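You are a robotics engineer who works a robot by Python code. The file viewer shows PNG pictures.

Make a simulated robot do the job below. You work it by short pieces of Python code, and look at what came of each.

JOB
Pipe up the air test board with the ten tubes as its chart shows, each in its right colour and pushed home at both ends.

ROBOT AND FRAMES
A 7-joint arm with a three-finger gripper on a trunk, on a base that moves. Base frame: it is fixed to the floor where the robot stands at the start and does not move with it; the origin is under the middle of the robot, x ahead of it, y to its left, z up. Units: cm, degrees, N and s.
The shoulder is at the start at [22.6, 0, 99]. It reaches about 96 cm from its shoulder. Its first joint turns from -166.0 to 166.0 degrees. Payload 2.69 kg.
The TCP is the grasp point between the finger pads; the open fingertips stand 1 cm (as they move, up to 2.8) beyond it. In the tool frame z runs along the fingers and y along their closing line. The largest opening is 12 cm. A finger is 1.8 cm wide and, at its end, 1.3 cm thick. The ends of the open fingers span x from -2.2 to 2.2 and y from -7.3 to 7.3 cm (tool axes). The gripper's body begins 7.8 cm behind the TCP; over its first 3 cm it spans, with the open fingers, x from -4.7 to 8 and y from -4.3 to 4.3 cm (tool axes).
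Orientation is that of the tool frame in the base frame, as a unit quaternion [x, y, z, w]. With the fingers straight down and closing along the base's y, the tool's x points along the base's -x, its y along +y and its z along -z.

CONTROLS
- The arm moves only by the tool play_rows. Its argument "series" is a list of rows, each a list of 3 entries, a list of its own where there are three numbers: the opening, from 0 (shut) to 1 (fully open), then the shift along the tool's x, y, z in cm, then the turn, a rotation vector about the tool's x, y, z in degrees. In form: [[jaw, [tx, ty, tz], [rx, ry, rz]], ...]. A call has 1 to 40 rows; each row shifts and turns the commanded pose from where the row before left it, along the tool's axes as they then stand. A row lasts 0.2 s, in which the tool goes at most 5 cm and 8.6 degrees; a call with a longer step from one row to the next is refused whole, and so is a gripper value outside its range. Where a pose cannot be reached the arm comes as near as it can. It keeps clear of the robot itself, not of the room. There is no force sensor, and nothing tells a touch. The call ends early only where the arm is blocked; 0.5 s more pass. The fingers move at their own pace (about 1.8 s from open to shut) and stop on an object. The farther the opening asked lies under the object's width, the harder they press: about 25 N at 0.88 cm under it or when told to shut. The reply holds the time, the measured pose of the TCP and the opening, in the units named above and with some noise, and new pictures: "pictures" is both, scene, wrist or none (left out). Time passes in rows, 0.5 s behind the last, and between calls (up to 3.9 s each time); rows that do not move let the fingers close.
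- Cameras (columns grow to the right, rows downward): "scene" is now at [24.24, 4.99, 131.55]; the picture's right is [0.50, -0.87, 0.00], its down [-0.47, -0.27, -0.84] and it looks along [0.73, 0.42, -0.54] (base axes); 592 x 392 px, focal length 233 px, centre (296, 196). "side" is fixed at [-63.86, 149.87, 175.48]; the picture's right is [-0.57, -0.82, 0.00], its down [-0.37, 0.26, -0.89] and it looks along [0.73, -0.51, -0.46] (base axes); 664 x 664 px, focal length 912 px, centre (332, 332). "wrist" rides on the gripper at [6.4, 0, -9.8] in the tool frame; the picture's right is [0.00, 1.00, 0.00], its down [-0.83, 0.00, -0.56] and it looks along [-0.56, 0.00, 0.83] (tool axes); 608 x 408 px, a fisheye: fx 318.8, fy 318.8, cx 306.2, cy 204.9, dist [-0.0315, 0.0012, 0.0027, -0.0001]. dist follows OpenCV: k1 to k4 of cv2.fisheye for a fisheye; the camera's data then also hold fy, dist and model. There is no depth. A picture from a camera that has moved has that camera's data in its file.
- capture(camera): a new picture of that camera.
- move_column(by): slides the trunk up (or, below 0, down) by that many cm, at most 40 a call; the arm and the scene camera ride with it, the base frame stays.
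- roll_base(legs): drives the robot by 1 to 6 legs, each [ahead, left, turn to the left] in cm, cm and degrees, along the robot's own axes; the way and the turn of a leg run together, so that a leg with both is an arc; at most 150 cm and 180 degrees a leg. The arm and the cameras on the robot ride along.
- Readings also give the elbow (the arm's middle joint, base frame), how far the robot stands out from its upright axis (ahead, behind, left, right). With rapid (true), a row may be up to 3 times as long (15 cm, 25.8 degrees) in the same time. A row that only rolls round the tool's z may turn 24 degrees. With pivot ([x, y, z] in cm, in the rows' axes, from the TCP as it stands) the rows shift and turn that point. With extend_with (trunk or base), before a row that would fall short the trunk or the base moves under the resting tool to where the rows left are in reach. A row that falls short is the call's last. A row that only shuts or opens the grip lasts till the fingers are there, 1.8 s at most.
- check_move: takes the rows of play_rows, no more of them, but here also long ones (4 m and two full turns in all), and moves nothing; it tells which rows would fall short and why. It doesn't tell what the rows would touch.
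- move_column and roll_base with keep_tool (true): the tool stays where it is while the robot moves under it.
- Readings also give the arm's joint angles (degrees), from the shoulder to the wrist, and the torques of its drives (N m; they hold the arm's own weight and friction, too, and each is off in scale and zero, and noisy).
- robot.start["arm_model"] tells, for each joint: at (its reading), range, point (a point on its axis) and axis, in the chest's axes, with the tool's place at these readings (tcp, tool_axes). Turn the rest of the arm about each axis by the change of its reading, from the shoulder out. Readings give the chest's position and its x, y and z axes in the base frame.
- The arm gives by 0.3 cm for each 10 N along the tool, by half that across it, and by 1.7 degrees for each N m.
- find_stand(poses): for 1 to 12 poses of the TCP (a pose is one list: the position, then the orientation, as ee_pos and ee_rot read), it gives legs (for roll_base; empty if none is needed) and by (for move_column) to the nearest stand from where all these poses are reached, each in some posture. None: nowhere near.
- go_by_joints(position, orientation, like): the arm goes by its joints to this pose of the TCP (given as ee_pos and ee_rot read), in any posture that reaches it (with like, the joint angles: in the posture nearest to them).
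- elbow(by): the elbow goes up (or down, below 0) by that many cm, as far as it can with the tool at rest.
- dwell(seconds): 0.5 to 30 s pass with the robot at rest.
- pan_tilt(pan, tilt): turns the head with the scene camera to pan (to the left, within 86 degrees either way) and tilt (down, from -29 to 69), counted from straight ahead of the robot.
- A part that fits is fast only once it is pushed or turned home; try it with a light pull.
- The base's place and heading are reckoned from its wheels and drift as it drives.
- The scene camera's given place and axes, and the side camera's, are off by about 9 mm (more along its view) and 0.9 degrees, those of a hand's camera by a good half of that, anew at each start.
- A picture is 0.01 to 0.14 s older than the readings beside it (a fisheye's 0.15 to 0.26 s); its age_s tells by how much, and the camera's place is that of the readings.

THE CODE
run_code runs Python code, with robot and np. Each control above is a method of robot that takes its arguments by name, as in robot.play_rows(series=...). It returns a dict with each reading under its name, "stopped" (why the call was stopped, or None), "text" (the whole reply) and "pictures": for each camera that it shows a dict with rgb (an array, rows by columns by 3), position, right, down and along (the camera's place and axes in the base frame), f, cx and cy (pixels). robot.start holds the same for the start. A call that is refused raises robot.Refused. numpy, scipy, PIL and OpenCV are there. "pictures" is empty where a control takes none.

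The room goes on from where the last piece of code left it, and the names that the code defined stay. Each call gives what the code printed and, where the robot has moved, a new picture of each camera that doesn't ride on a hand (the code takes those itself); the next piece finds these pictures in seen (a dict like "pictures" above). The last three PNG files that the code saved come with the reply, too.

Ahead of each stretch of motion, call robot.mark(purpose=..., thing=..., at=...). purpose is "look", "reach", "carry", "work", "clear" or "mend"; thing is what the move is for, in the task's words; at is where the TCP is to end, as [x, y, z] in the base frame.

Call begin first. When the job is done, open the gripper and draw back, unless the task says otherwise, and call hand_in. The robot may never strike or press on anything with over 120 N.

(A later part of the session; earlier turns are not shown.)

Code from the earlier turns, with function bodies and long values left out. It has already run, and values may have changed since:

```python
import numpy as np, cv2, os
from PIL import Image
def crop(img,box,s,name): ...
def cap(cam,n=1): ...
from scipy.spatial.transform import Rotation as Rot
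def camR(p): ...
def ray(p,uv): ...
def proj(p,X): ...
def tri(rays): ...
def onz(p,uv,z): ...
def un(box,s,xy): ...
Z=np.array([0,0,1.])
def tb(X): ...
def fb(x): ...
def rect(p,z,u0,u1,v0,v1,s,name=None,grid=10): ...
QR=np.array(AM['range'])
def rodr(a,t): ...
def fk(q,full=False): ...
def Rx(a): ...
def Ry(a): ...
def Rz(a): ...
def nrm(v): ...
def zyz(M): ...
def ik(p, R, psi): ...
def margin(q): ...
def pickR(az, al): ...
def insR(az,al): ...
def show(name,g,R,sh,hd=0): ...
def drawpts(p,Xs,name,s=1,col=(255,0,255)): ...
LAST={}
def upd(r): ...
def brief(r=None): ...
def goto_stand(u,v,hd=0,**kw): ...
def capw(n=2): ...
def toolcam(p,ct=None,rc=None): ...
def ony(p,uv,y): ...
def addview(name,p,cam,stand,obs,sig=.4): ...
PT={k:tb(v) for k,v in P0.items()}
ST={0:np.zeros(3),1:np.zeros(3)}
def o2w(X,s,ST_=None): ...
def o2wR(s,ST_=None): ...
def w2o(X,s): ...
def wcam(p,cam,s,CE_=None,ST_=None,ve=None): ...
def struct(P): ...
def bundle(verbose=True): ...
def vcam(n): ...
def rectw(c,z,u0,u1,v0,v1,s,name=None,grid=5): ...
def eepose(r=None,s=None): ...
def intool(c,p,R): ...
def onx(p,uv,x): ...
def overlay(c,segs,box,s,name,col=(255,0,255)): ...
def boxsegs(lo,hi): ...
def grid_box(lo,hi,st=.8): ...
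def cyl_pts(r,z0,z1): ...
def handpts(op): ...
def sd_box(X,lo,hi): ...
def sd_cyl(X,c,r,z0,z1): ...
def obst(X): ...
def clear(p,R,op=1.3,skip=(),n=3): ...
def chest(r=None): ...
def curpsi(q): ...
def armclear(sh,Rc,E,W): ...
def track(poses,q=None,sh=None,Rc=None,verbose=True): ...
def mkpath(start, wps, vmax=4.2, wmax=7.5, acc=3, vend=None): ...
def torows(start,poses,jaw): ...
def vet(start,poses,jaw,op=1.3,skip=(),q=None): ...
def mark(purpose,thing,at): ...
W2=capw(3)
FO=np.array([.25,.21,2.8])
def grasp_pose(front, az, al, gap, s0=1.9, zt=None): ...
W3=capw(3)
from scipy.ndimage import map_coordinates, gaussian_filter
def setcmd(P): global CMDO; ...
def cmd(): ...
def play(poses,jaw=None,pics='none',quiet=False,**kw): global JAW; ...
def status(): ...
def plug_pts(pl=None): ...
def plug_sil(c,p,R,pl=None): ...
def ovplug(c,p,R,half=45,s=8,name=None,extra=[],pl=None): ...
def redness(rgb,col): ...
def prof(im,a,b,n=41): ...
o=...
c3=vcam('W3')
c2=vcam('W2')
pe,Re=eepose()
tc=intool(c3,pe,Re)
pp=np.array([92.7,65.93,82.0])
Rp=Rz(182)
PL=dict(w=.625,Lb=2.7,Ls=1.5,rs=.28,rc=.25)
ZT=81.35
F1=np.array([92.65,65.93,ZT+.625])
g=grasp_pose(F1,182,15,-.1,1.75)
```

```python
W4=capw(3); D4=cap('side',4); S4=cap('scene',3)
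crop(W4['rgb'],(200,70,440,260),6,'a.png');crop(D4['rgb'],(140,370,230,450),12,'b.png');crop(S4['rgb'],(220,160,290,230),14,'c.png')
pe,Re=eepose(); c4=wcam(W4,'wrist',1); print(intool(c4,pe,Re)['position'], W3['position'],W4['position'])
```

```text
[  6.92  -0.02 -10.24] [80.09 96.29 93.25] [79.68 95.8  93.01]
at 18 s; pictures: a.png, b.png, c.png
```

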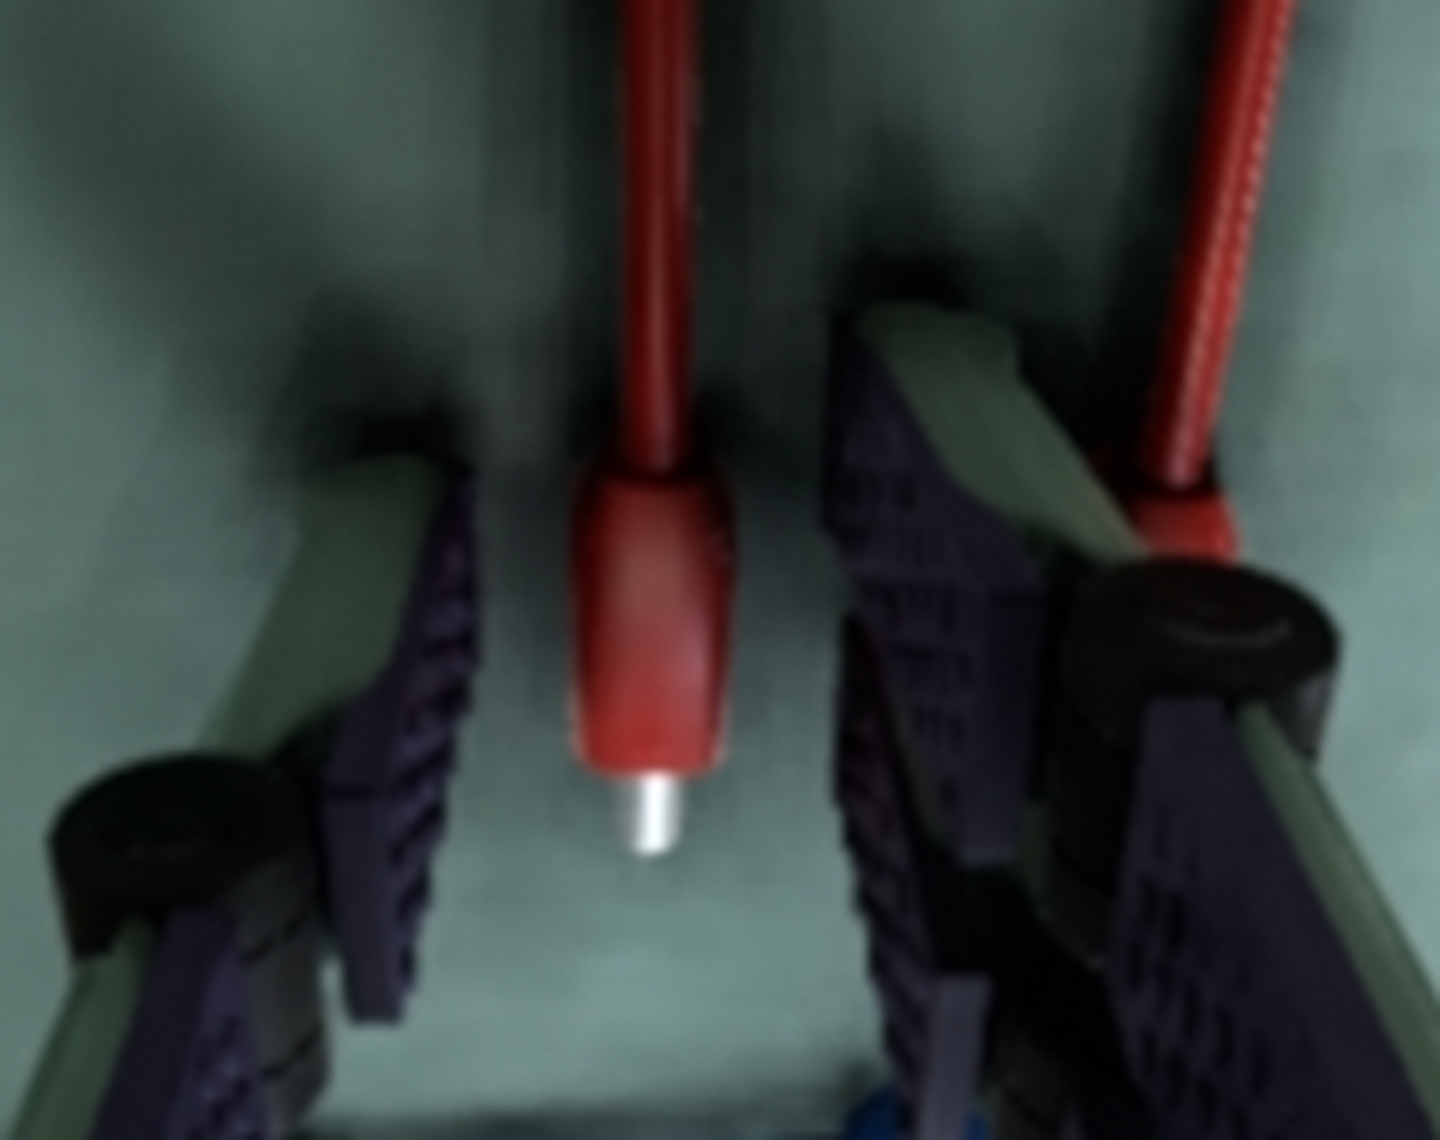

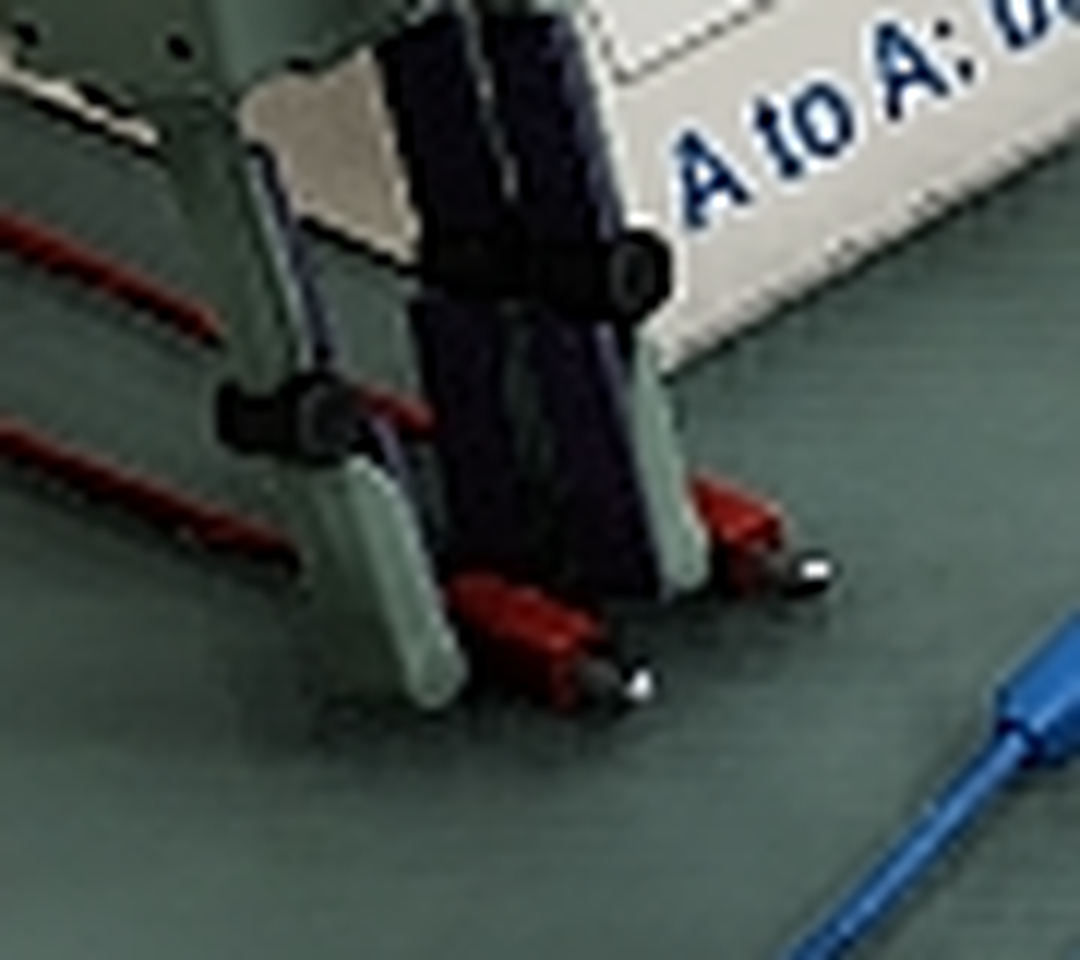

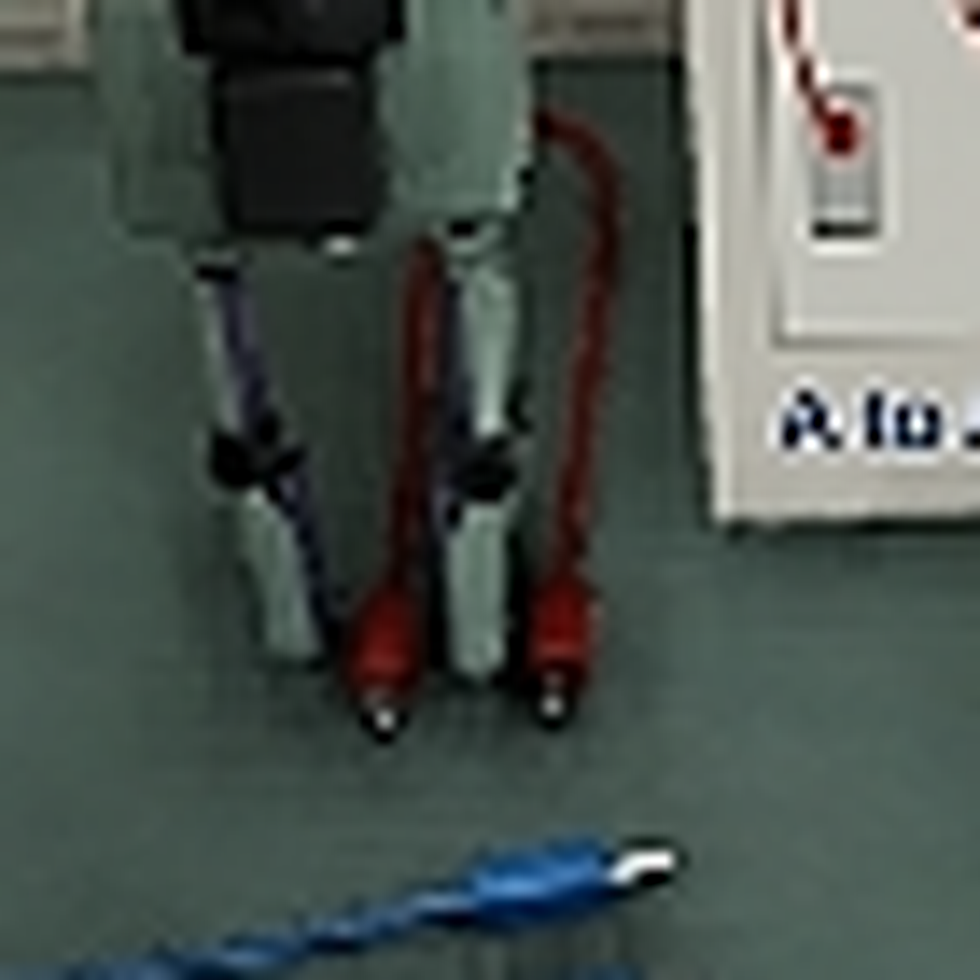

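```python
cD=wcam(D4,'side',0); cS=wcam(S4,'scene',1)
for nm,a,b,w in [('single -x',(432,708),(300,660),(470,665)),('pair -x',(685,590),(478,680),(845,803)),('stem',(642,688),(385,718),(652,852))]:
    r3=[ray(cD,un((140,370),12,a)),ray(cS,un((220,160),14,b)),ray(c4,un((200,70),6,w))]
    X,e=tri(r3[:2]); X2,e2=tri(r3); print(nm,X,e,Re.T@(X-pe),'|',X2,e2,Re.T@(X2-pe))
def fingersegs(op,fo=None):
    fo=FO if fo is None else fo; h=op/2
    return [s+fo for s in boxsegs([.4,h,-4.5],[2.2,h+1.2,0])+boxsegs([-2.2,h,-4.5],[-.4,h+1.2,0])+boxsegs([-.9,-h-1.2,-4.5],[.9,-h,0])]
sg=[s@Re.T+pe for s in fingersegs(3.0)]+plug_sil(cD,F1,Rz(182))
overlay(cD,sg,(140,370,230,450),12,'a.png'); overlay(cS,sg,(220,160,290,230),14,'b.png');
overlay(c4,sg,(200,70,440,260),6,'c.png');
```

```text
single -x [93.58 67.97 81.9 ] [0.04 0.04] [-0.38 -1.96  3.66] | [93.37 67.82 82.08] [0.28 0.11 0.35] [-0.63 -1.82  3.54]
pair -x [92.32 63.7  82.35] [0.02 0.02] [-1.9   2.24  3.6 ] | [92.11 63.95 82.5 ] [0.06 0.28 0.32] [-2.13  1.99  3.49]
stem [91.31 65.73 82.07] [0.08 0.08] [-2.72  0.18  4.08] | [91.14 65.81 82.23] [0.1  0.15 0.09] [-2.92  0.08  3.97]
at 18 s; pictures: a.png, b.png, c.png
```

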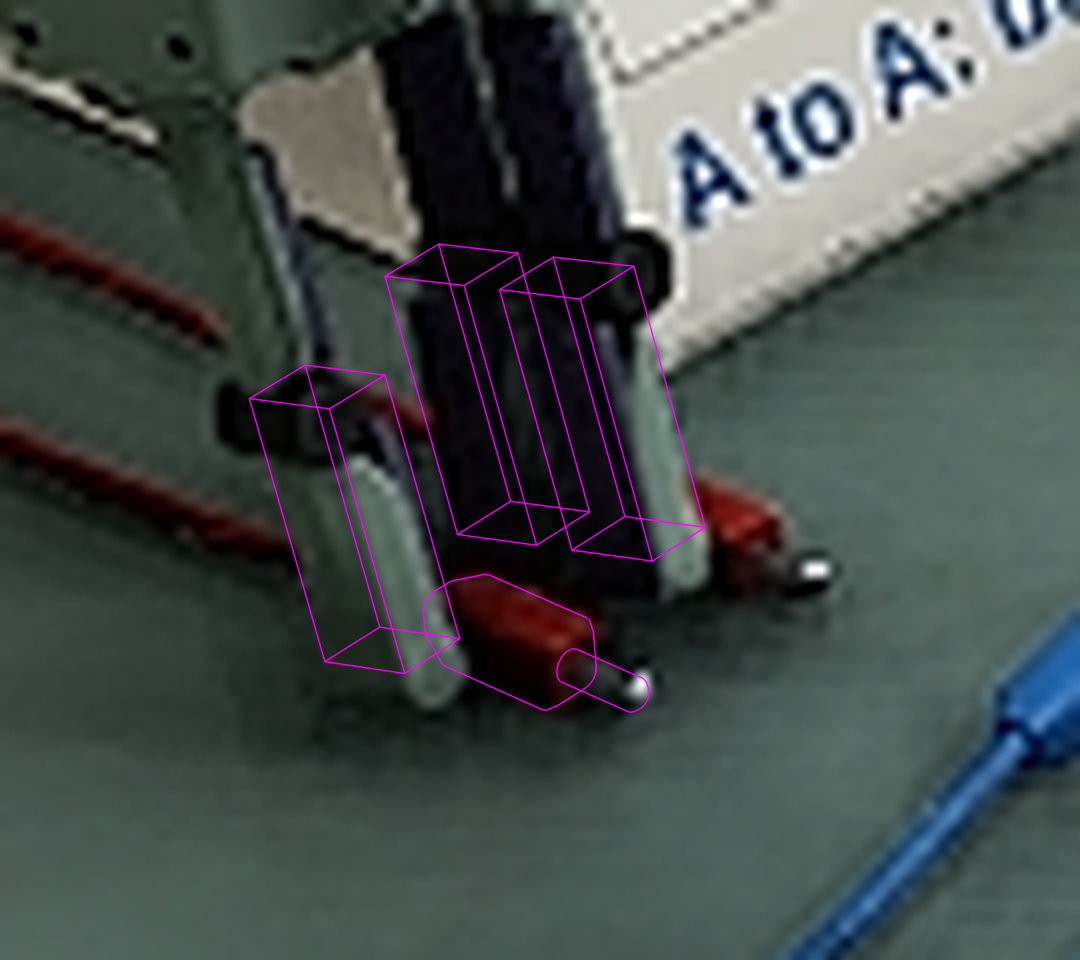

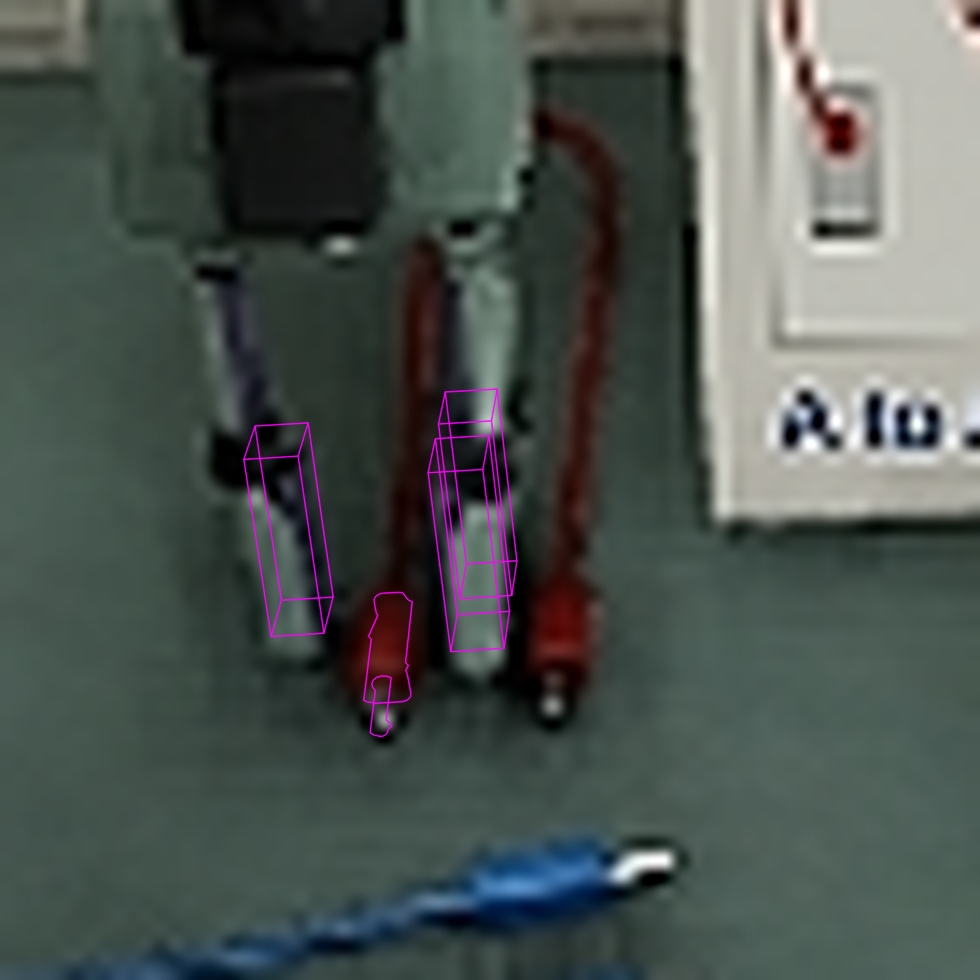

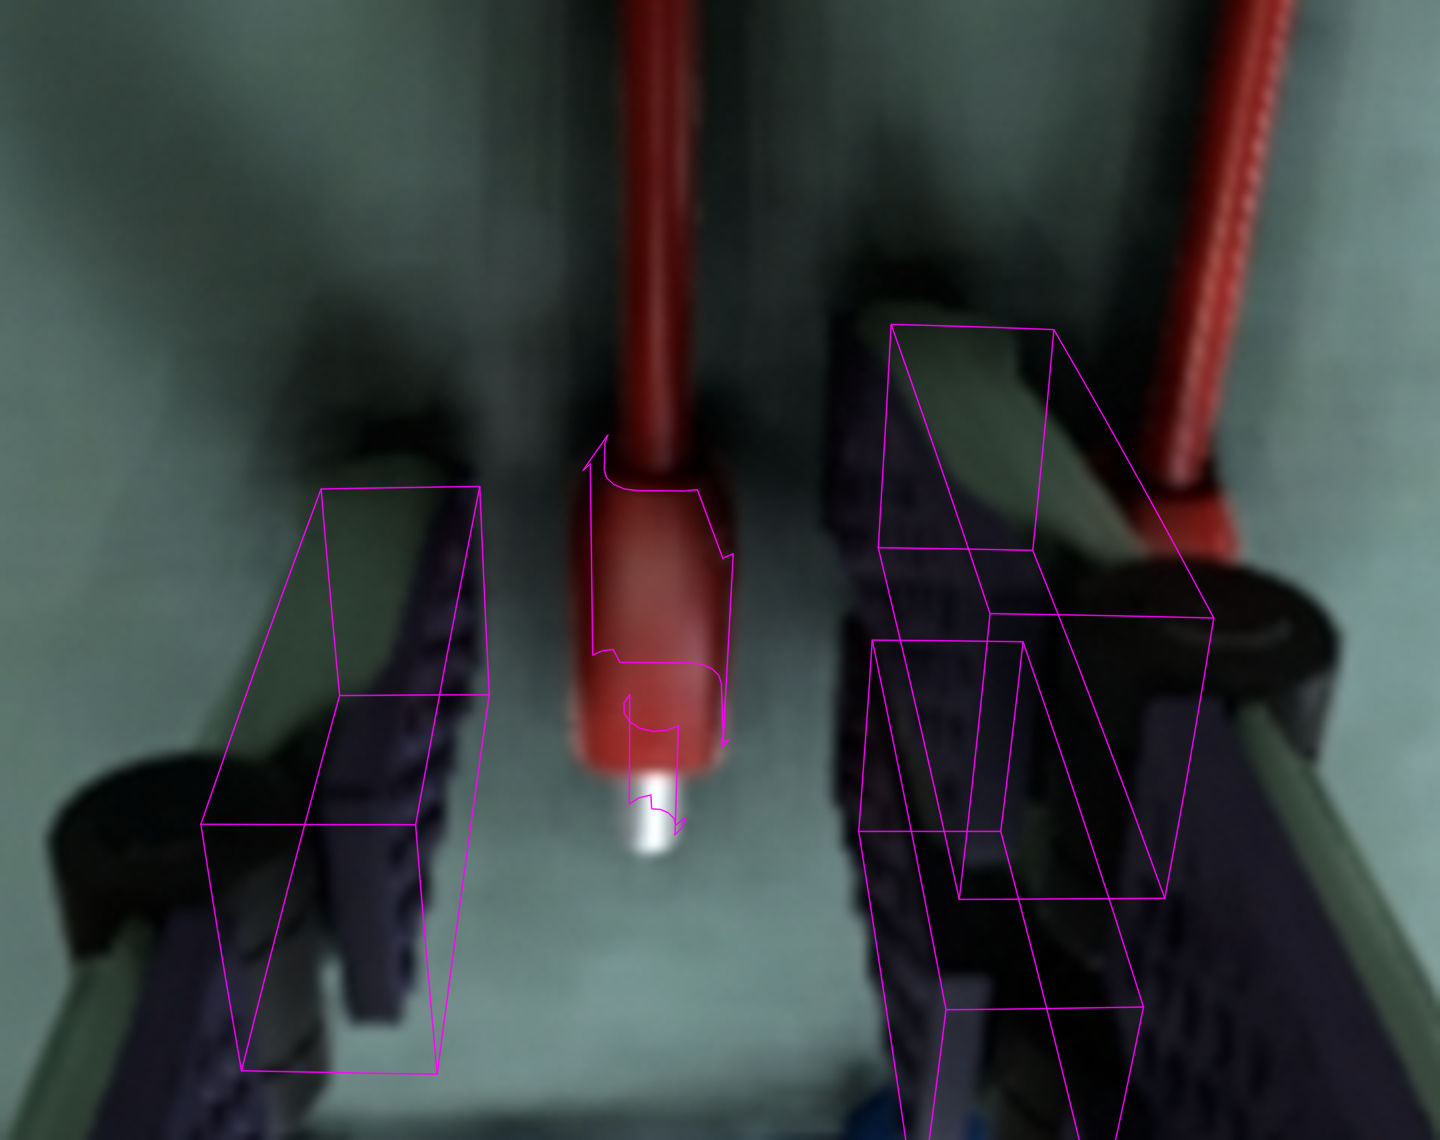

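```python
FO=np.array([0.0,.2,3.6]); TIPZ=3.6
g=grasp_pose(F1,182,15,.08,1.75); print(g[0])
play([(cmd()[0]*[1,1,0]+[0,0,g[0][2]+.05],g[1]),g])
W5=capw(2)
play([g],0.0)
W6=capw(3); D6=cap('side',3)
a=np.array(Image.fromarray(W5['rgb']).crop((240,80,390,260)).resize((900,1080),Image.LANCZOS)); b=np.array(Image.fromarray(W6['rgb']).crop((240,80,390,260)).resize((900,1080),Image.LANCZOS))
Image.fromarray(np.hstack([a,b])).save('a.png'); crop(D6['rgb'],(140,370,230,450),10,'b.png')
```

```text
[95.32 66.22 85.48]
t 19.2 tcp [95.3  66.26 85.51] err [-0.02  0.04  0.03] rot err [-0.01  0.08 -0.45] open 2.97 
   q [-34.3, 100.6, 103.1, 51.0, 69.5, 101.0, -16.5] psi 74 cz 103.54 tq [-0.19, 22.76, -7.57, -1.71, -0.04, 0.54, -0.19]
t 19.9 tcp [95.3  66.26 85.52] err [-0.02  0.04  0.04] rot err [-0.03  0.19 -0.45] open 1.26 
   q [-34.3, 100.6, 103.1, 51.0, 69.5, 101.0, -16.5] psi 74 cz 103.54 tq [-0.62, 23.2, -7.67, -1.5, -0.06, 0.39, -0.15]
at 20 s; pictures: scene, side, a.png, b.png
```

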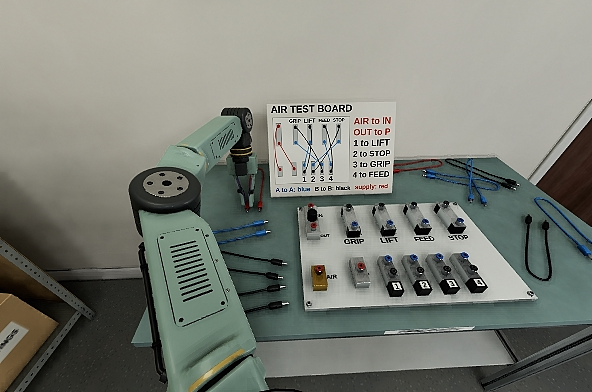

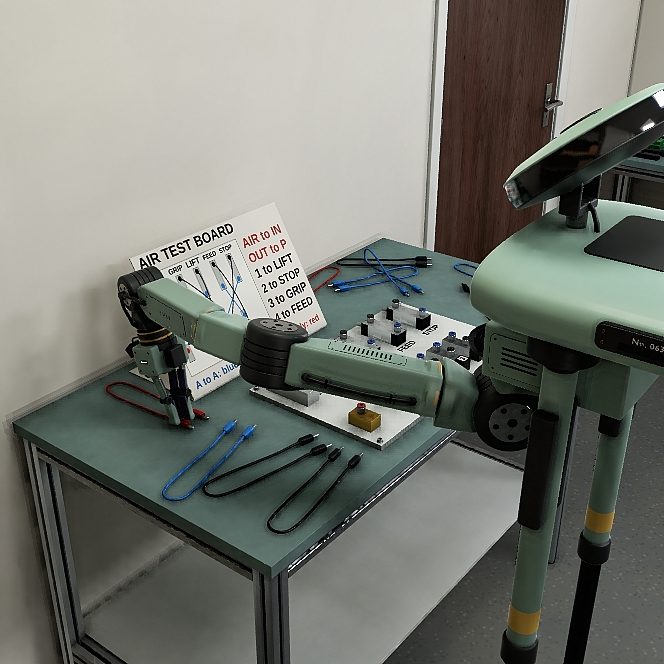

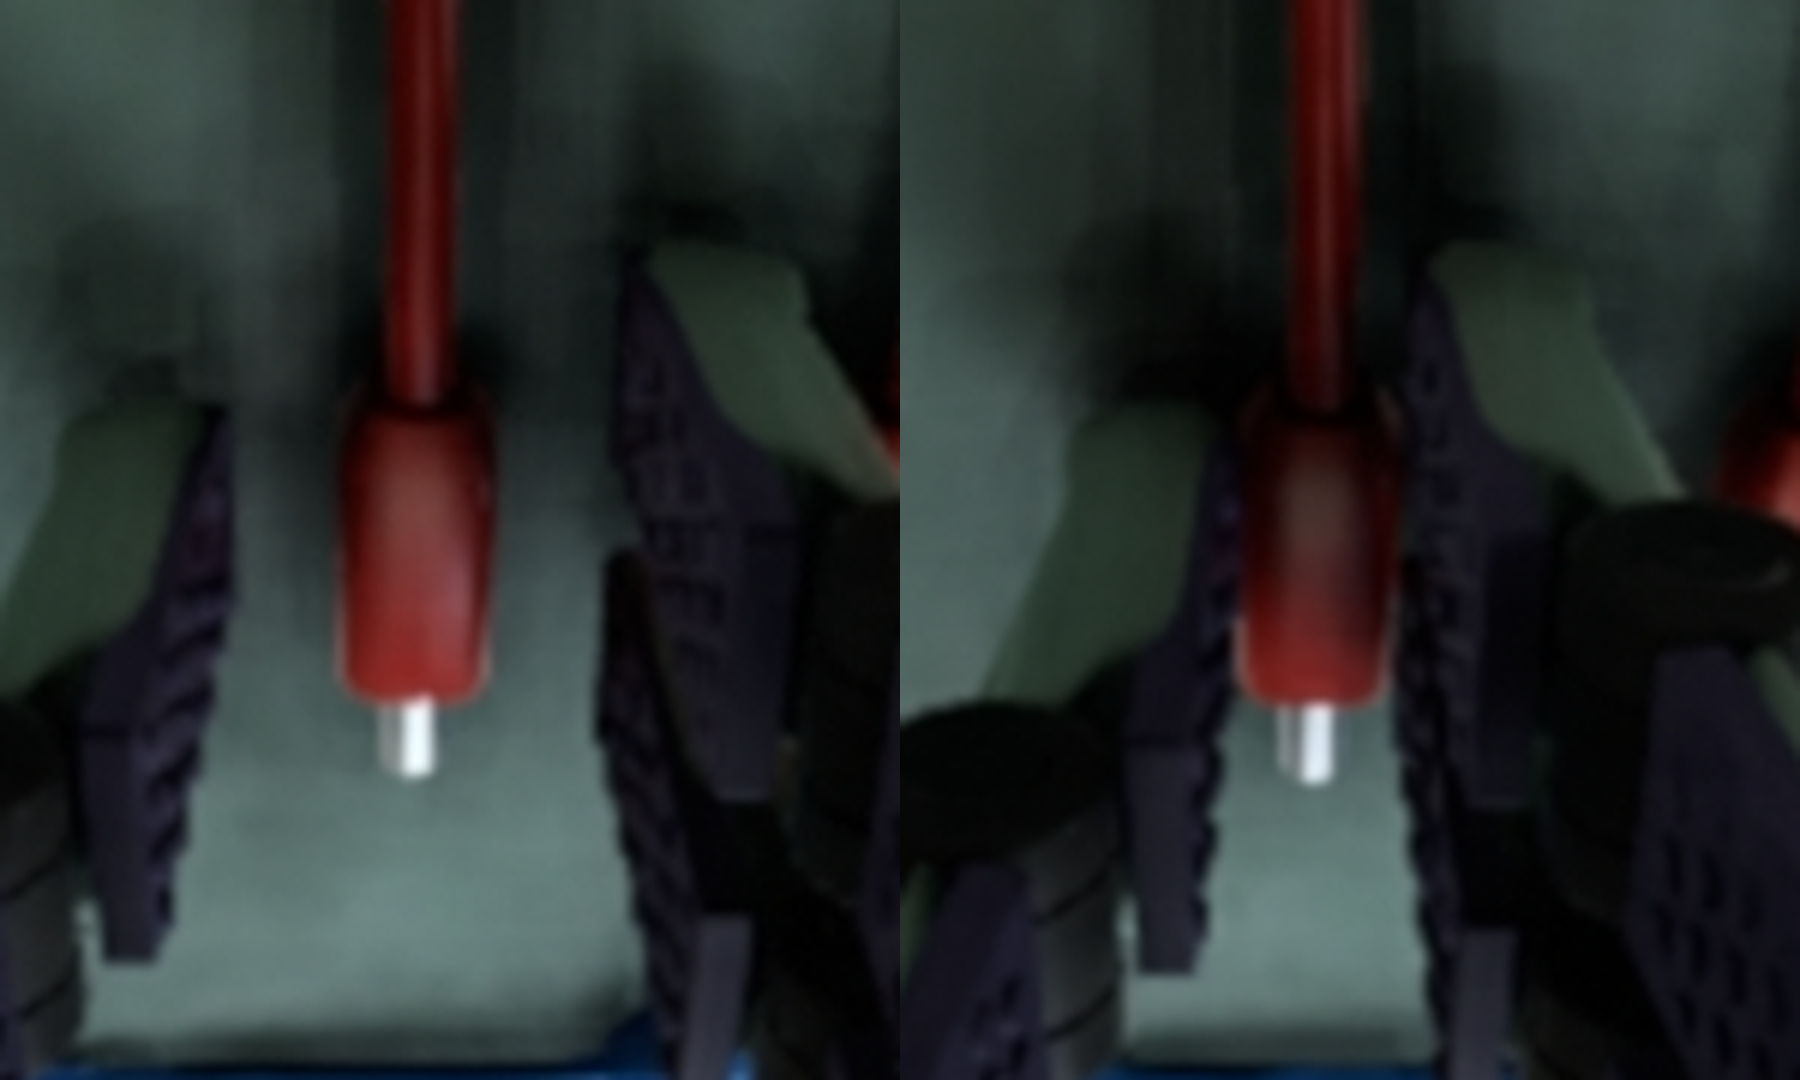

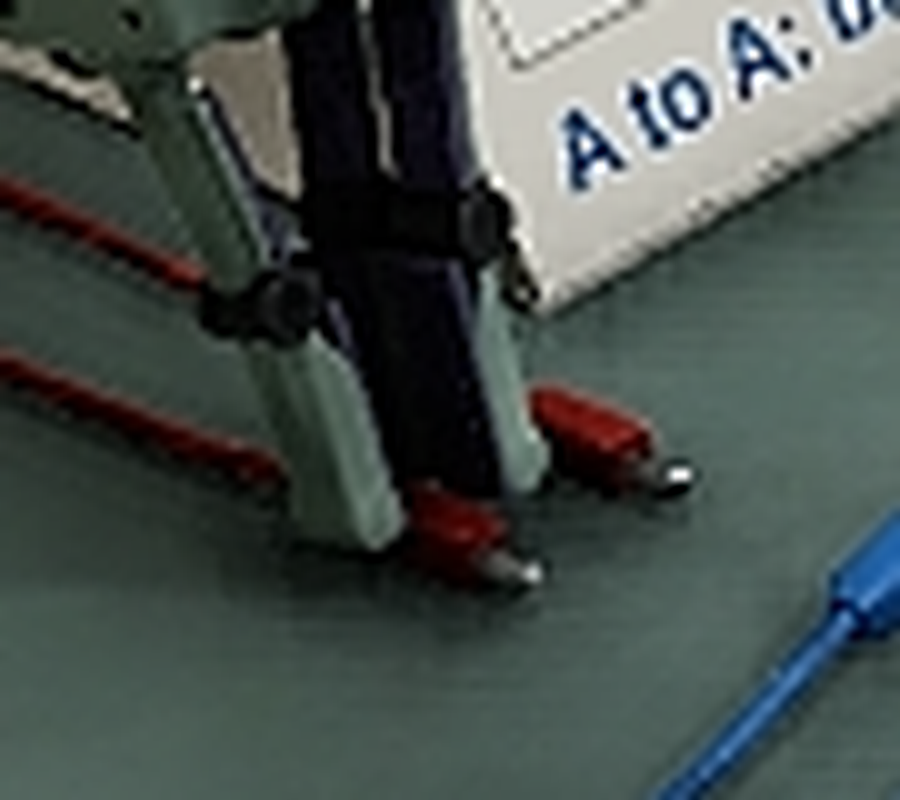

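```python
c6=wcam(W6,'wrist',1); pe,Re=eepose()
HOLD=(Re.T@(F1-pe),Re.T@Rz(182)); print('plug in tool',HOLD[0],HOLD[1][:,0], 'cam',intool(c6,pe,Re)['position'])
ovplug(c6,F1,Rz(182),45,8,'c.png')
def ins_pose(port,az,h,hold=None,off=(0,0)):
    # tool pose that holds the plug upright, its stem tip h over the port's mouth
    hp,hR=hold or HOLD; a=hR[:,0]
    zz=nrm(Z-a*a[2]); A=np.array([a,zz,np.cross(a,zz)]).T
    hd=np.array([np.cos(np.radians(az)),np.sin(np.radians(az)),0]); B=np.array([-Z,hd,np.cross(-Z,hd)]).T
    R=B@A.T; tip=PT[port]+[off[0],off[1],h]
    return tip-R@(hp+a*PL['Ls']),R
for az in(-90,-75,-60):
    e=ins_pose('OUT',az,-1.5); print(az,e[0],clear(*e))
e=ins_pose('OUT',-80,3); C=cmd()
def slerpR(A,B,t): return A@Rot.from_rotvec(Rot.from_matrix(A.T@B).as_rotvec()*t).as_matrix()
wps=[(C[0]+[-.3,0,3],C[1]),(np.array([90,63,96.]),slerpR(C[1],e[1],.3)),(np.array([83,54,98.5]),slerpR(C[1],e[1],.8)),e]
vet(C,mkpath(C,wps),0)
mark('carry','red tube, first end to OUT',ins_pose('OUT',-80,-1.5)[0])
play(mkpath(C,wps[:2]),0)
W7=capw(2); D7=cap('side',3); S7=cap('scene',3)
crop(W7['rgb'],(0,0,608,408),2,'a.png');crop(D7['rgb'],(80,270,320,470),5,'b.png')
```

```text
plug in tool [-1.67  0.22  4.11] [-0.97 -0.01  0.26] cam [  6.86   0.03 -10.41]
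-90 [80.15 49.61 89.69] [(-0.09, 'pair', 'OUT'), (0.61, 'single', 'knob'), (0.97, 'pair', 'reg')]
-75 [79.22 49.55 89.69] [(-0.09, 'pair', 'OUT'), (0.85, 'single', 'knob'), (0.97, 'pair', 'reg')]
-60 [78.34 49.25 89.69] [(-0.09, 'pair', 'OUT'), (0.97, 'pair', 'reg'), (1.25, 'single', 'knob')]
rows 20 hand ((0.9, 'pair', 'table'), 0)
  end q [-75.  55.  70. 114.  60.  70.  49.] psi 130 min margin 11.6 max step 8 arm (1.0, 'table')
  check: every row is in reach
t 22.2 tcp [90.02 62.98 95.91] err [ 0.02 -0.02 -0.09] rot err [ 0.48  0.19 -0.49] open 1.26 
   q [-59.6, 104.8, 84.2, 85.5, 62.7, 85.0, -7.8] psi 84 cz 103.72 tq [-0.6, 17.36, -11.46, -1.6, -0.5, -0.26, -0.18]
at 22 s; pictures: scene, side, c.png, a.png, b.png
```

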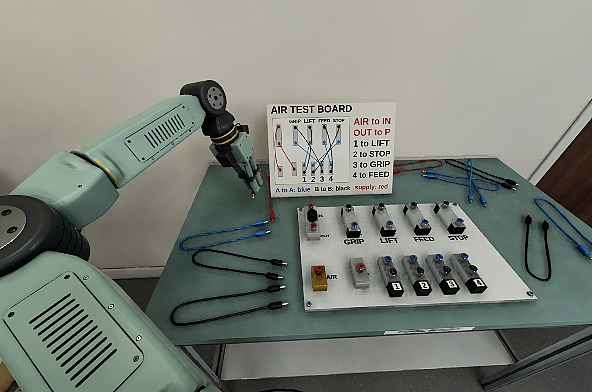

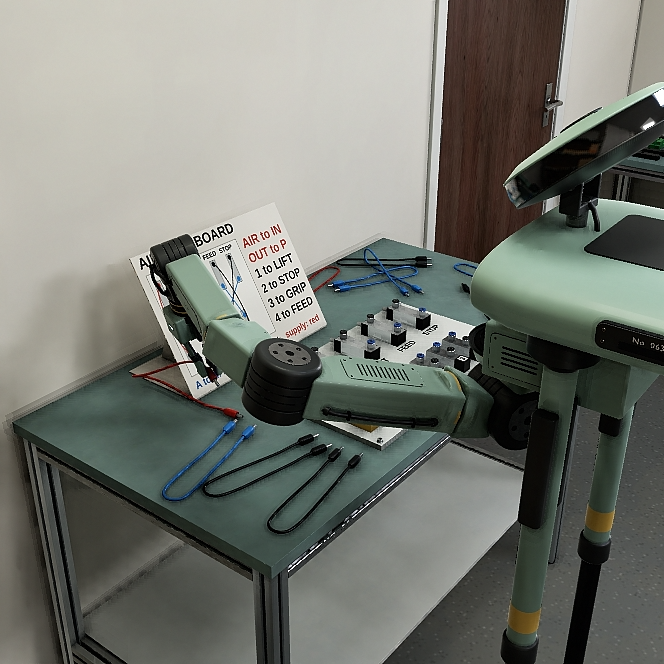

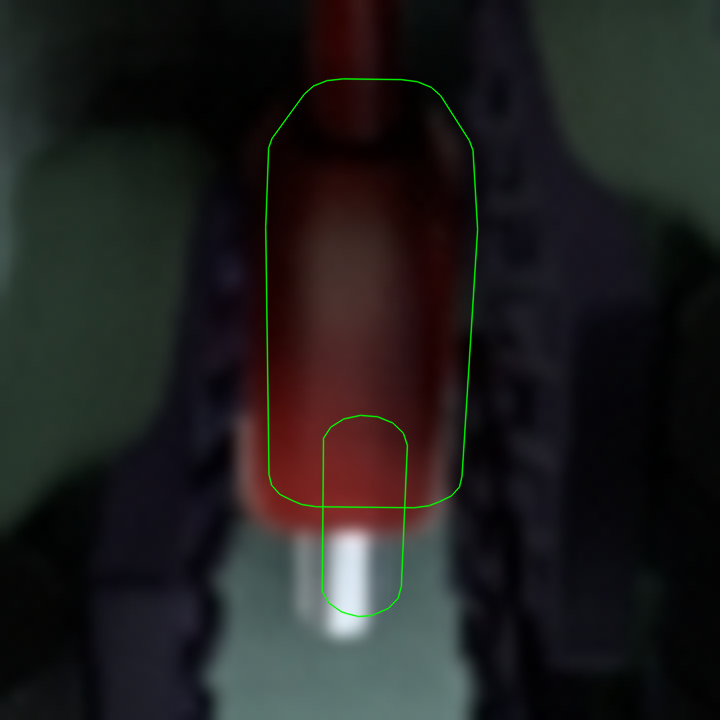

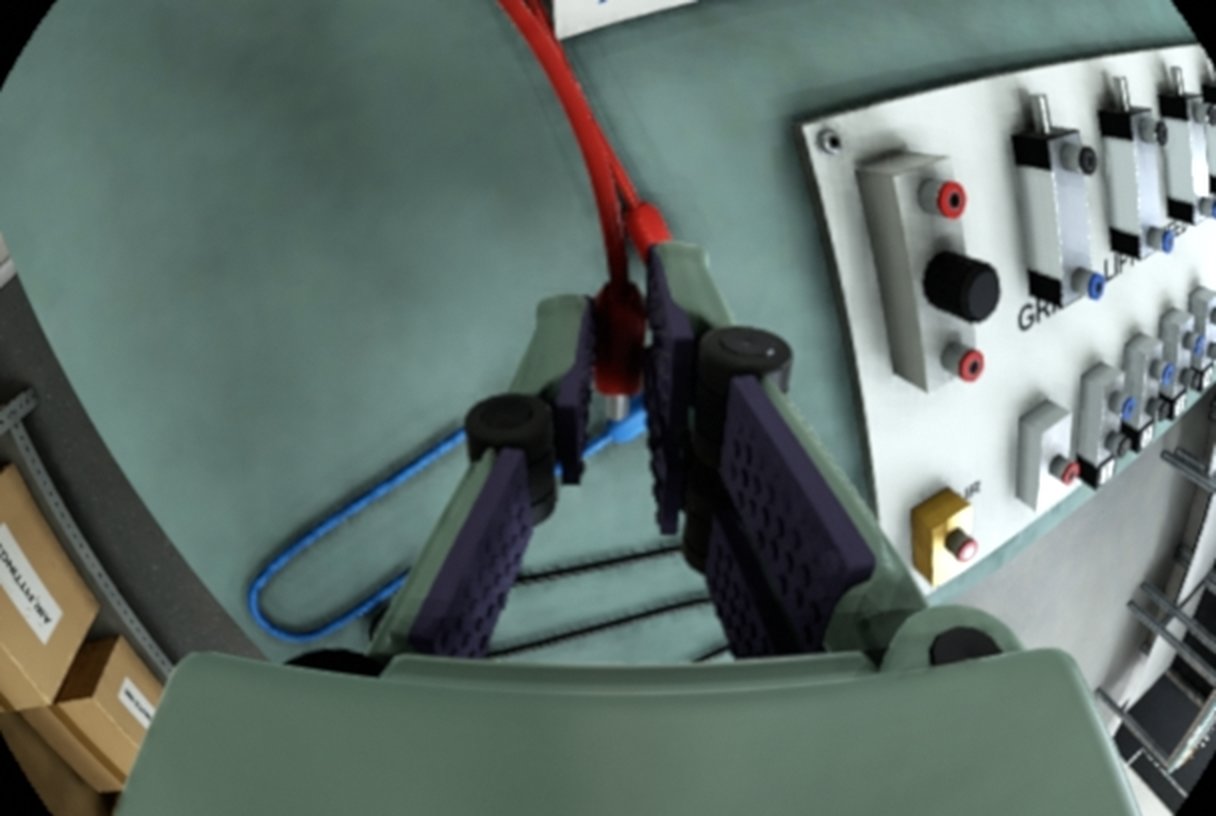

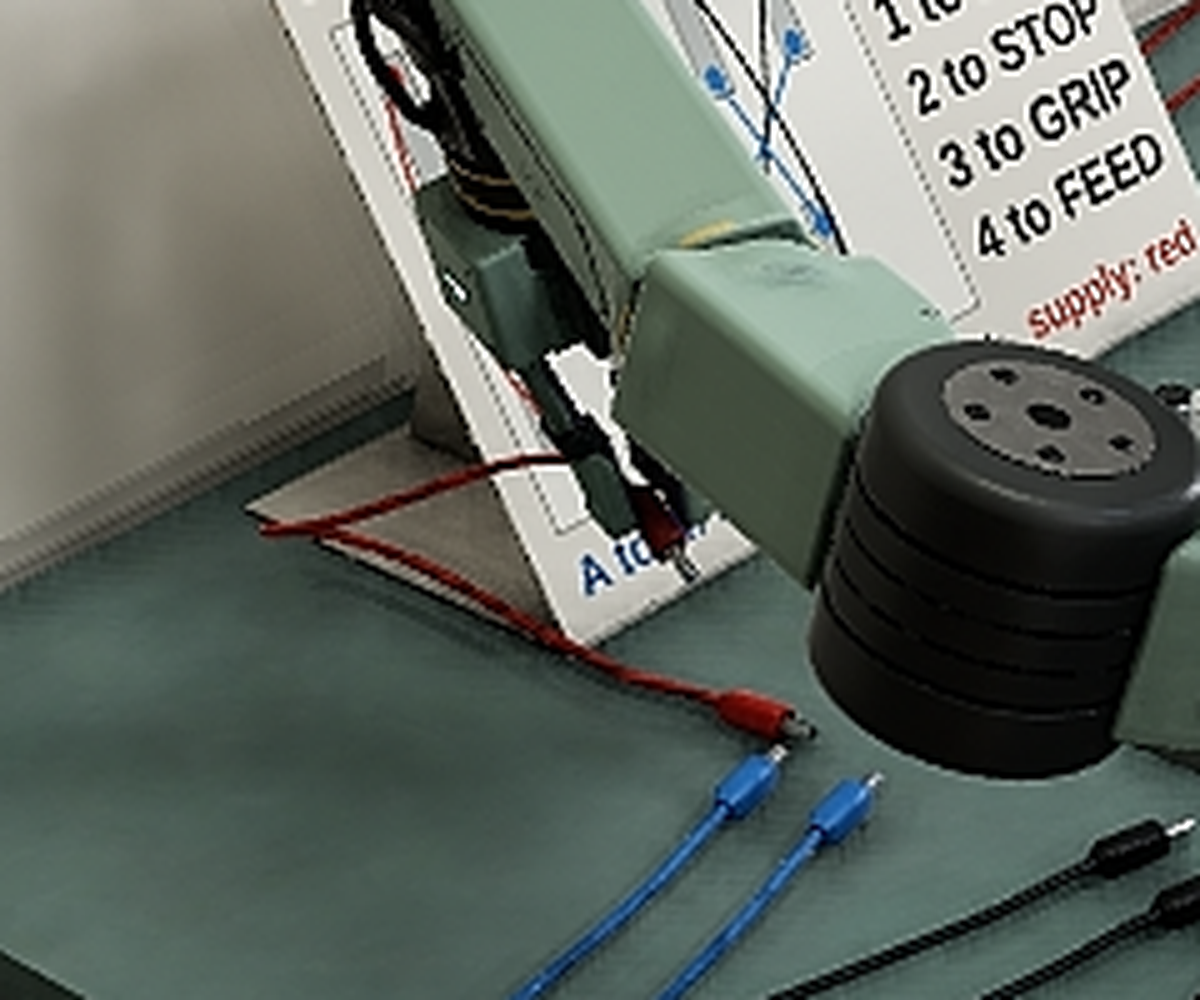

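```python
def jac(q):
    p,R,pts,ax=fk(q,True); return np.vstack([np.cross(ax,p-pts).T/100,ax.T]),p,R
def simctl(poses,q=None,sh=None,Rc=None,Wt=None,sub=4):
    q=np.array(LAST['joint angles'] if q is None else q,float)
    if sh is None: sh,Rc=chest()
    out=[];Wt=np.ones(7) if Wt is None else Wt
    for p,R in poses:
        pt=Rc.T@(p-sh)+[10,0,0];Rt=Rc.T@R; q0=q.copy()
        for it in range(30):
            J,pc,Rcur=jac(q); e=np.r_[(pt-pc)/100,Rot.from_matrix(Rt@Rcur.T).as_rotvec()]
            if np.abs(e).max()<2e-4: break
            free=np.ones(7)
            for k in range(3):
                Jw=J*Wt*free; dq=np.degrees(Wt*free*(Jw.T@np.linalg.solve(Jw@Jw.T+1e-4*np.eye(6),e)))
                dq*=min(1,2.5/max(np.abs(dq).max(),1e-9))
                bad=((q+dq>QR[:,1])|(q+dq<QR[:,0]))&(free>0)
                if not bad.any(): break
                free[bad]=0
            q=np.clip(q+dq,QR[:,0],QR[:,1])
        _,_,pts,_=fk(q,True)
        out.append((q.copy(),curpsi(q),margin(q),np.abs(q-q0).max(),armclear(sh,Rc,pts[3]-pts[1],pts[5]-pts[1]),np.abs(e[:3]).max()*100+np.abs(e[3:]).max()*20))
    return out
def simrep(out):
    print('  end q',np.round(out[-1][0]),'psi %.0f'%out[-1][1],'min margin %.1f'%min(o[2] for o in out),'max step %.0f'%max(o[3] for o in out),'arm',min(o[4] for o in out),'err %.2f'%max(o[5] for o in out))
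simrep(simctl(mkpath(C,wps[:2]),[-34.3,100.6,103.1,51.0,69.5,101.0,-16.5]))
print(LAST['joint angles'])
C=cmd()
for az in(-90,-75,-60):
    e=ins_pose('OUT',az,3); w=[(np.array([83,54,98.5]),slerpR(C[1],e[1],.7)),e,ins_pose('OUT',az,-1.5)]
    print(az); simrep(simctl(mkpath(C,w)))
    sh,Rc=chest()
    for psi in(50,60,70,80,90): print('    ',psi,[np.round(s[0]) for s in ik(Rc.T@(e[0]-sh),Rc.T@e[1],psi)][1])
```

```text
end q [-60. 104.  84.  85.  63.  86.  -7.] psi 85 min margin 11.5 max step 9 arm (11.7, 'chart') err 0.01
[-59.6, 104.8, 84.2, 85.5, 62.7, 85.0, -7.8]
-90
  end q [-71.  55.  73. 104.  54.  78.  62.] psi 128 min margin 19.8 max step 7 arm (-0.8, 'table') err 0.01
     50 [-64. 118. 120. 105. -24.  61. 120.]
     60 [-68. 111. 113. 105. -14.  59. 111.]
     70 [-71. 103. 106. 105.  -3.  58. 102.]
     80 [-73.  95.  99. 105.   8.  58.  93.]
     90 [-74.  88.  93. 105.  19.  60.  84.]
-75
  end q [-82.  53.  79. 118.  63.  63.  52.] psi 127 min margin 19.7 max step 8 arm (0.5, 'table') err 0.01
     50 [-73. 121. 117. 119. -35.  45. 127.]
     60 [-77. 113. 111. 119. -22.  41. 116.]
     70 [-80. 105. 105. 119.  -7.  39. 103.]
     80 [-82.  96.  99. 119.   9.  39.  89.]
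     90 [-83.  88.  94. 119.  24.  41.  76.]
-60
  end q [-92.  56.  89. 130.  77.  47.  38.] psi 122 min margin 15.6 max step 8 arm (3.1, 'table') err 0.02
     50 [-80. 123. 115. 132. -58.  31. 145.]
     60 [-84. 114. 109. 132. -42.  23. 132.]
     70 [-87. 106. 104. 132. -18.  19. 110.]
     80 [-89.  97.  99. 132.  14.  18.  81.]
     90 [-90.  88.  95. 132.  40.  23.  58.]
at 22 s; pictures: none, as the robot has not moved
```

```python
def sols(P,psis=range(-130,131,5),sh=None,Rc=None):
    if sh is None: sh,Rc=chest()
    out=[]
    for psi in psis:
        for q,E,W in ik(Rc.T@(P[0]-sh),Rc.T@P[1],psi):
            if margin(q)>2: out.append((q,psi,sh+Rc@E,sh+Rc@W))
    return out
def jpath(q0,q1,n=24,sh=None,Rc=None):
    if sh is None: sh,Rc=chest()
    out=[]
    for t in np.linspace(0,1,n):
        p,R,pts,_=fk(np.array(q0)*(1-t)+np.array(q1)*t,True); out.append((sh+Rc@(p-[10,0,0]),Rc@R,pts[3]-pts[1],pts[5]-pts[1]))
    return out
def jvet(q1,op=1.3,q0=None,sh=None,Rc=None,show=True):
    if sh is None: sh,Rc=chest()
    J=jpath(LAST['joint angles'] if q0 is None else q0,q1,sh=sh,Rc=Rc)
    h=min((clear(p,R,op)[0],i) for i,(p,R,_,_) in enumerate(J)); a=min(armclear(sh,Rc,E,W) for _,_,E,W in J)
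    if show: print('to q',np.round(q1),'hand',h,'arm',a); print('  tip path',' '.join(str(np.round(p+R@FO).astype(int)) for p,R,_,_ in J[::3]+J[-1:]))
    return h,a,J
def pick_sol(P,psi,q0=None,sh=None,Rc=None):
    q0=np.array(LAST['joint angles'] if q0 is None else q0)
    S=sols(P,[psi],sh,Rc); return min(S,key=lambda s:np.abs(s[0]-q0).sum())[0]
def goj(P,q):
    s=max(ST); p=w2o(P[0],s); Rq=Rot.from_matrix(o2wR(s).T@P[1]).as_quat()
    r=upd(robot.go_by_joints(position=[round(float(x),3) for x in p],orientation=[round(float(x),5) for x in Rq],like=[round(float(x),1) for x in q]))
    setcmd(P if not r.get('stopped') else eepose()); status(); return r
e=ins_pose('OUT',-80,3.5); q1=pick_sol(e,62); h,a,J=jvet(q1)
if h[0][0]>1 and a[0]>2:
    goj(e,q1)
    W8=capw(3); D8=cap('side',3); S8=cap('scene',3)
    crop(W8['rgb'],(0,0,608,408),2.5,'a.png');crop(D8['rgb'],(120,250,400,470),5,'b.png');crop(S8['rgb'],(220,130,400,290),6,'c.png')
```

```text
to q [-75. 111. 109. 114. -16.  47. 111.] hand ((3.57, 'single', 'knob'), 14) arm (15.6, 'table')
  tip path [90 62 93] [88 58 92] [85 55 91] [83 52 92] [81 49 92] [80 47 93] [79 46 94] [80 46 94] [80 46 94]
t 24.8 tcp [79.5  49.58 94.66] err [-0.02 -0.02 -0.03] rot err [ 0.   -0.05 -0.06] open 1.26 
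   q [-76.5, 108.0, 106.8, 114.5, -11.2, 45.7, 106.3] psi 66 cz 103.54 tq [-0.26, 12.73, -10.64, -0.94, -1.17, 0.59, -0.21]
at 27 s; pictures: scene, side, a.png, b.png, c.png
```

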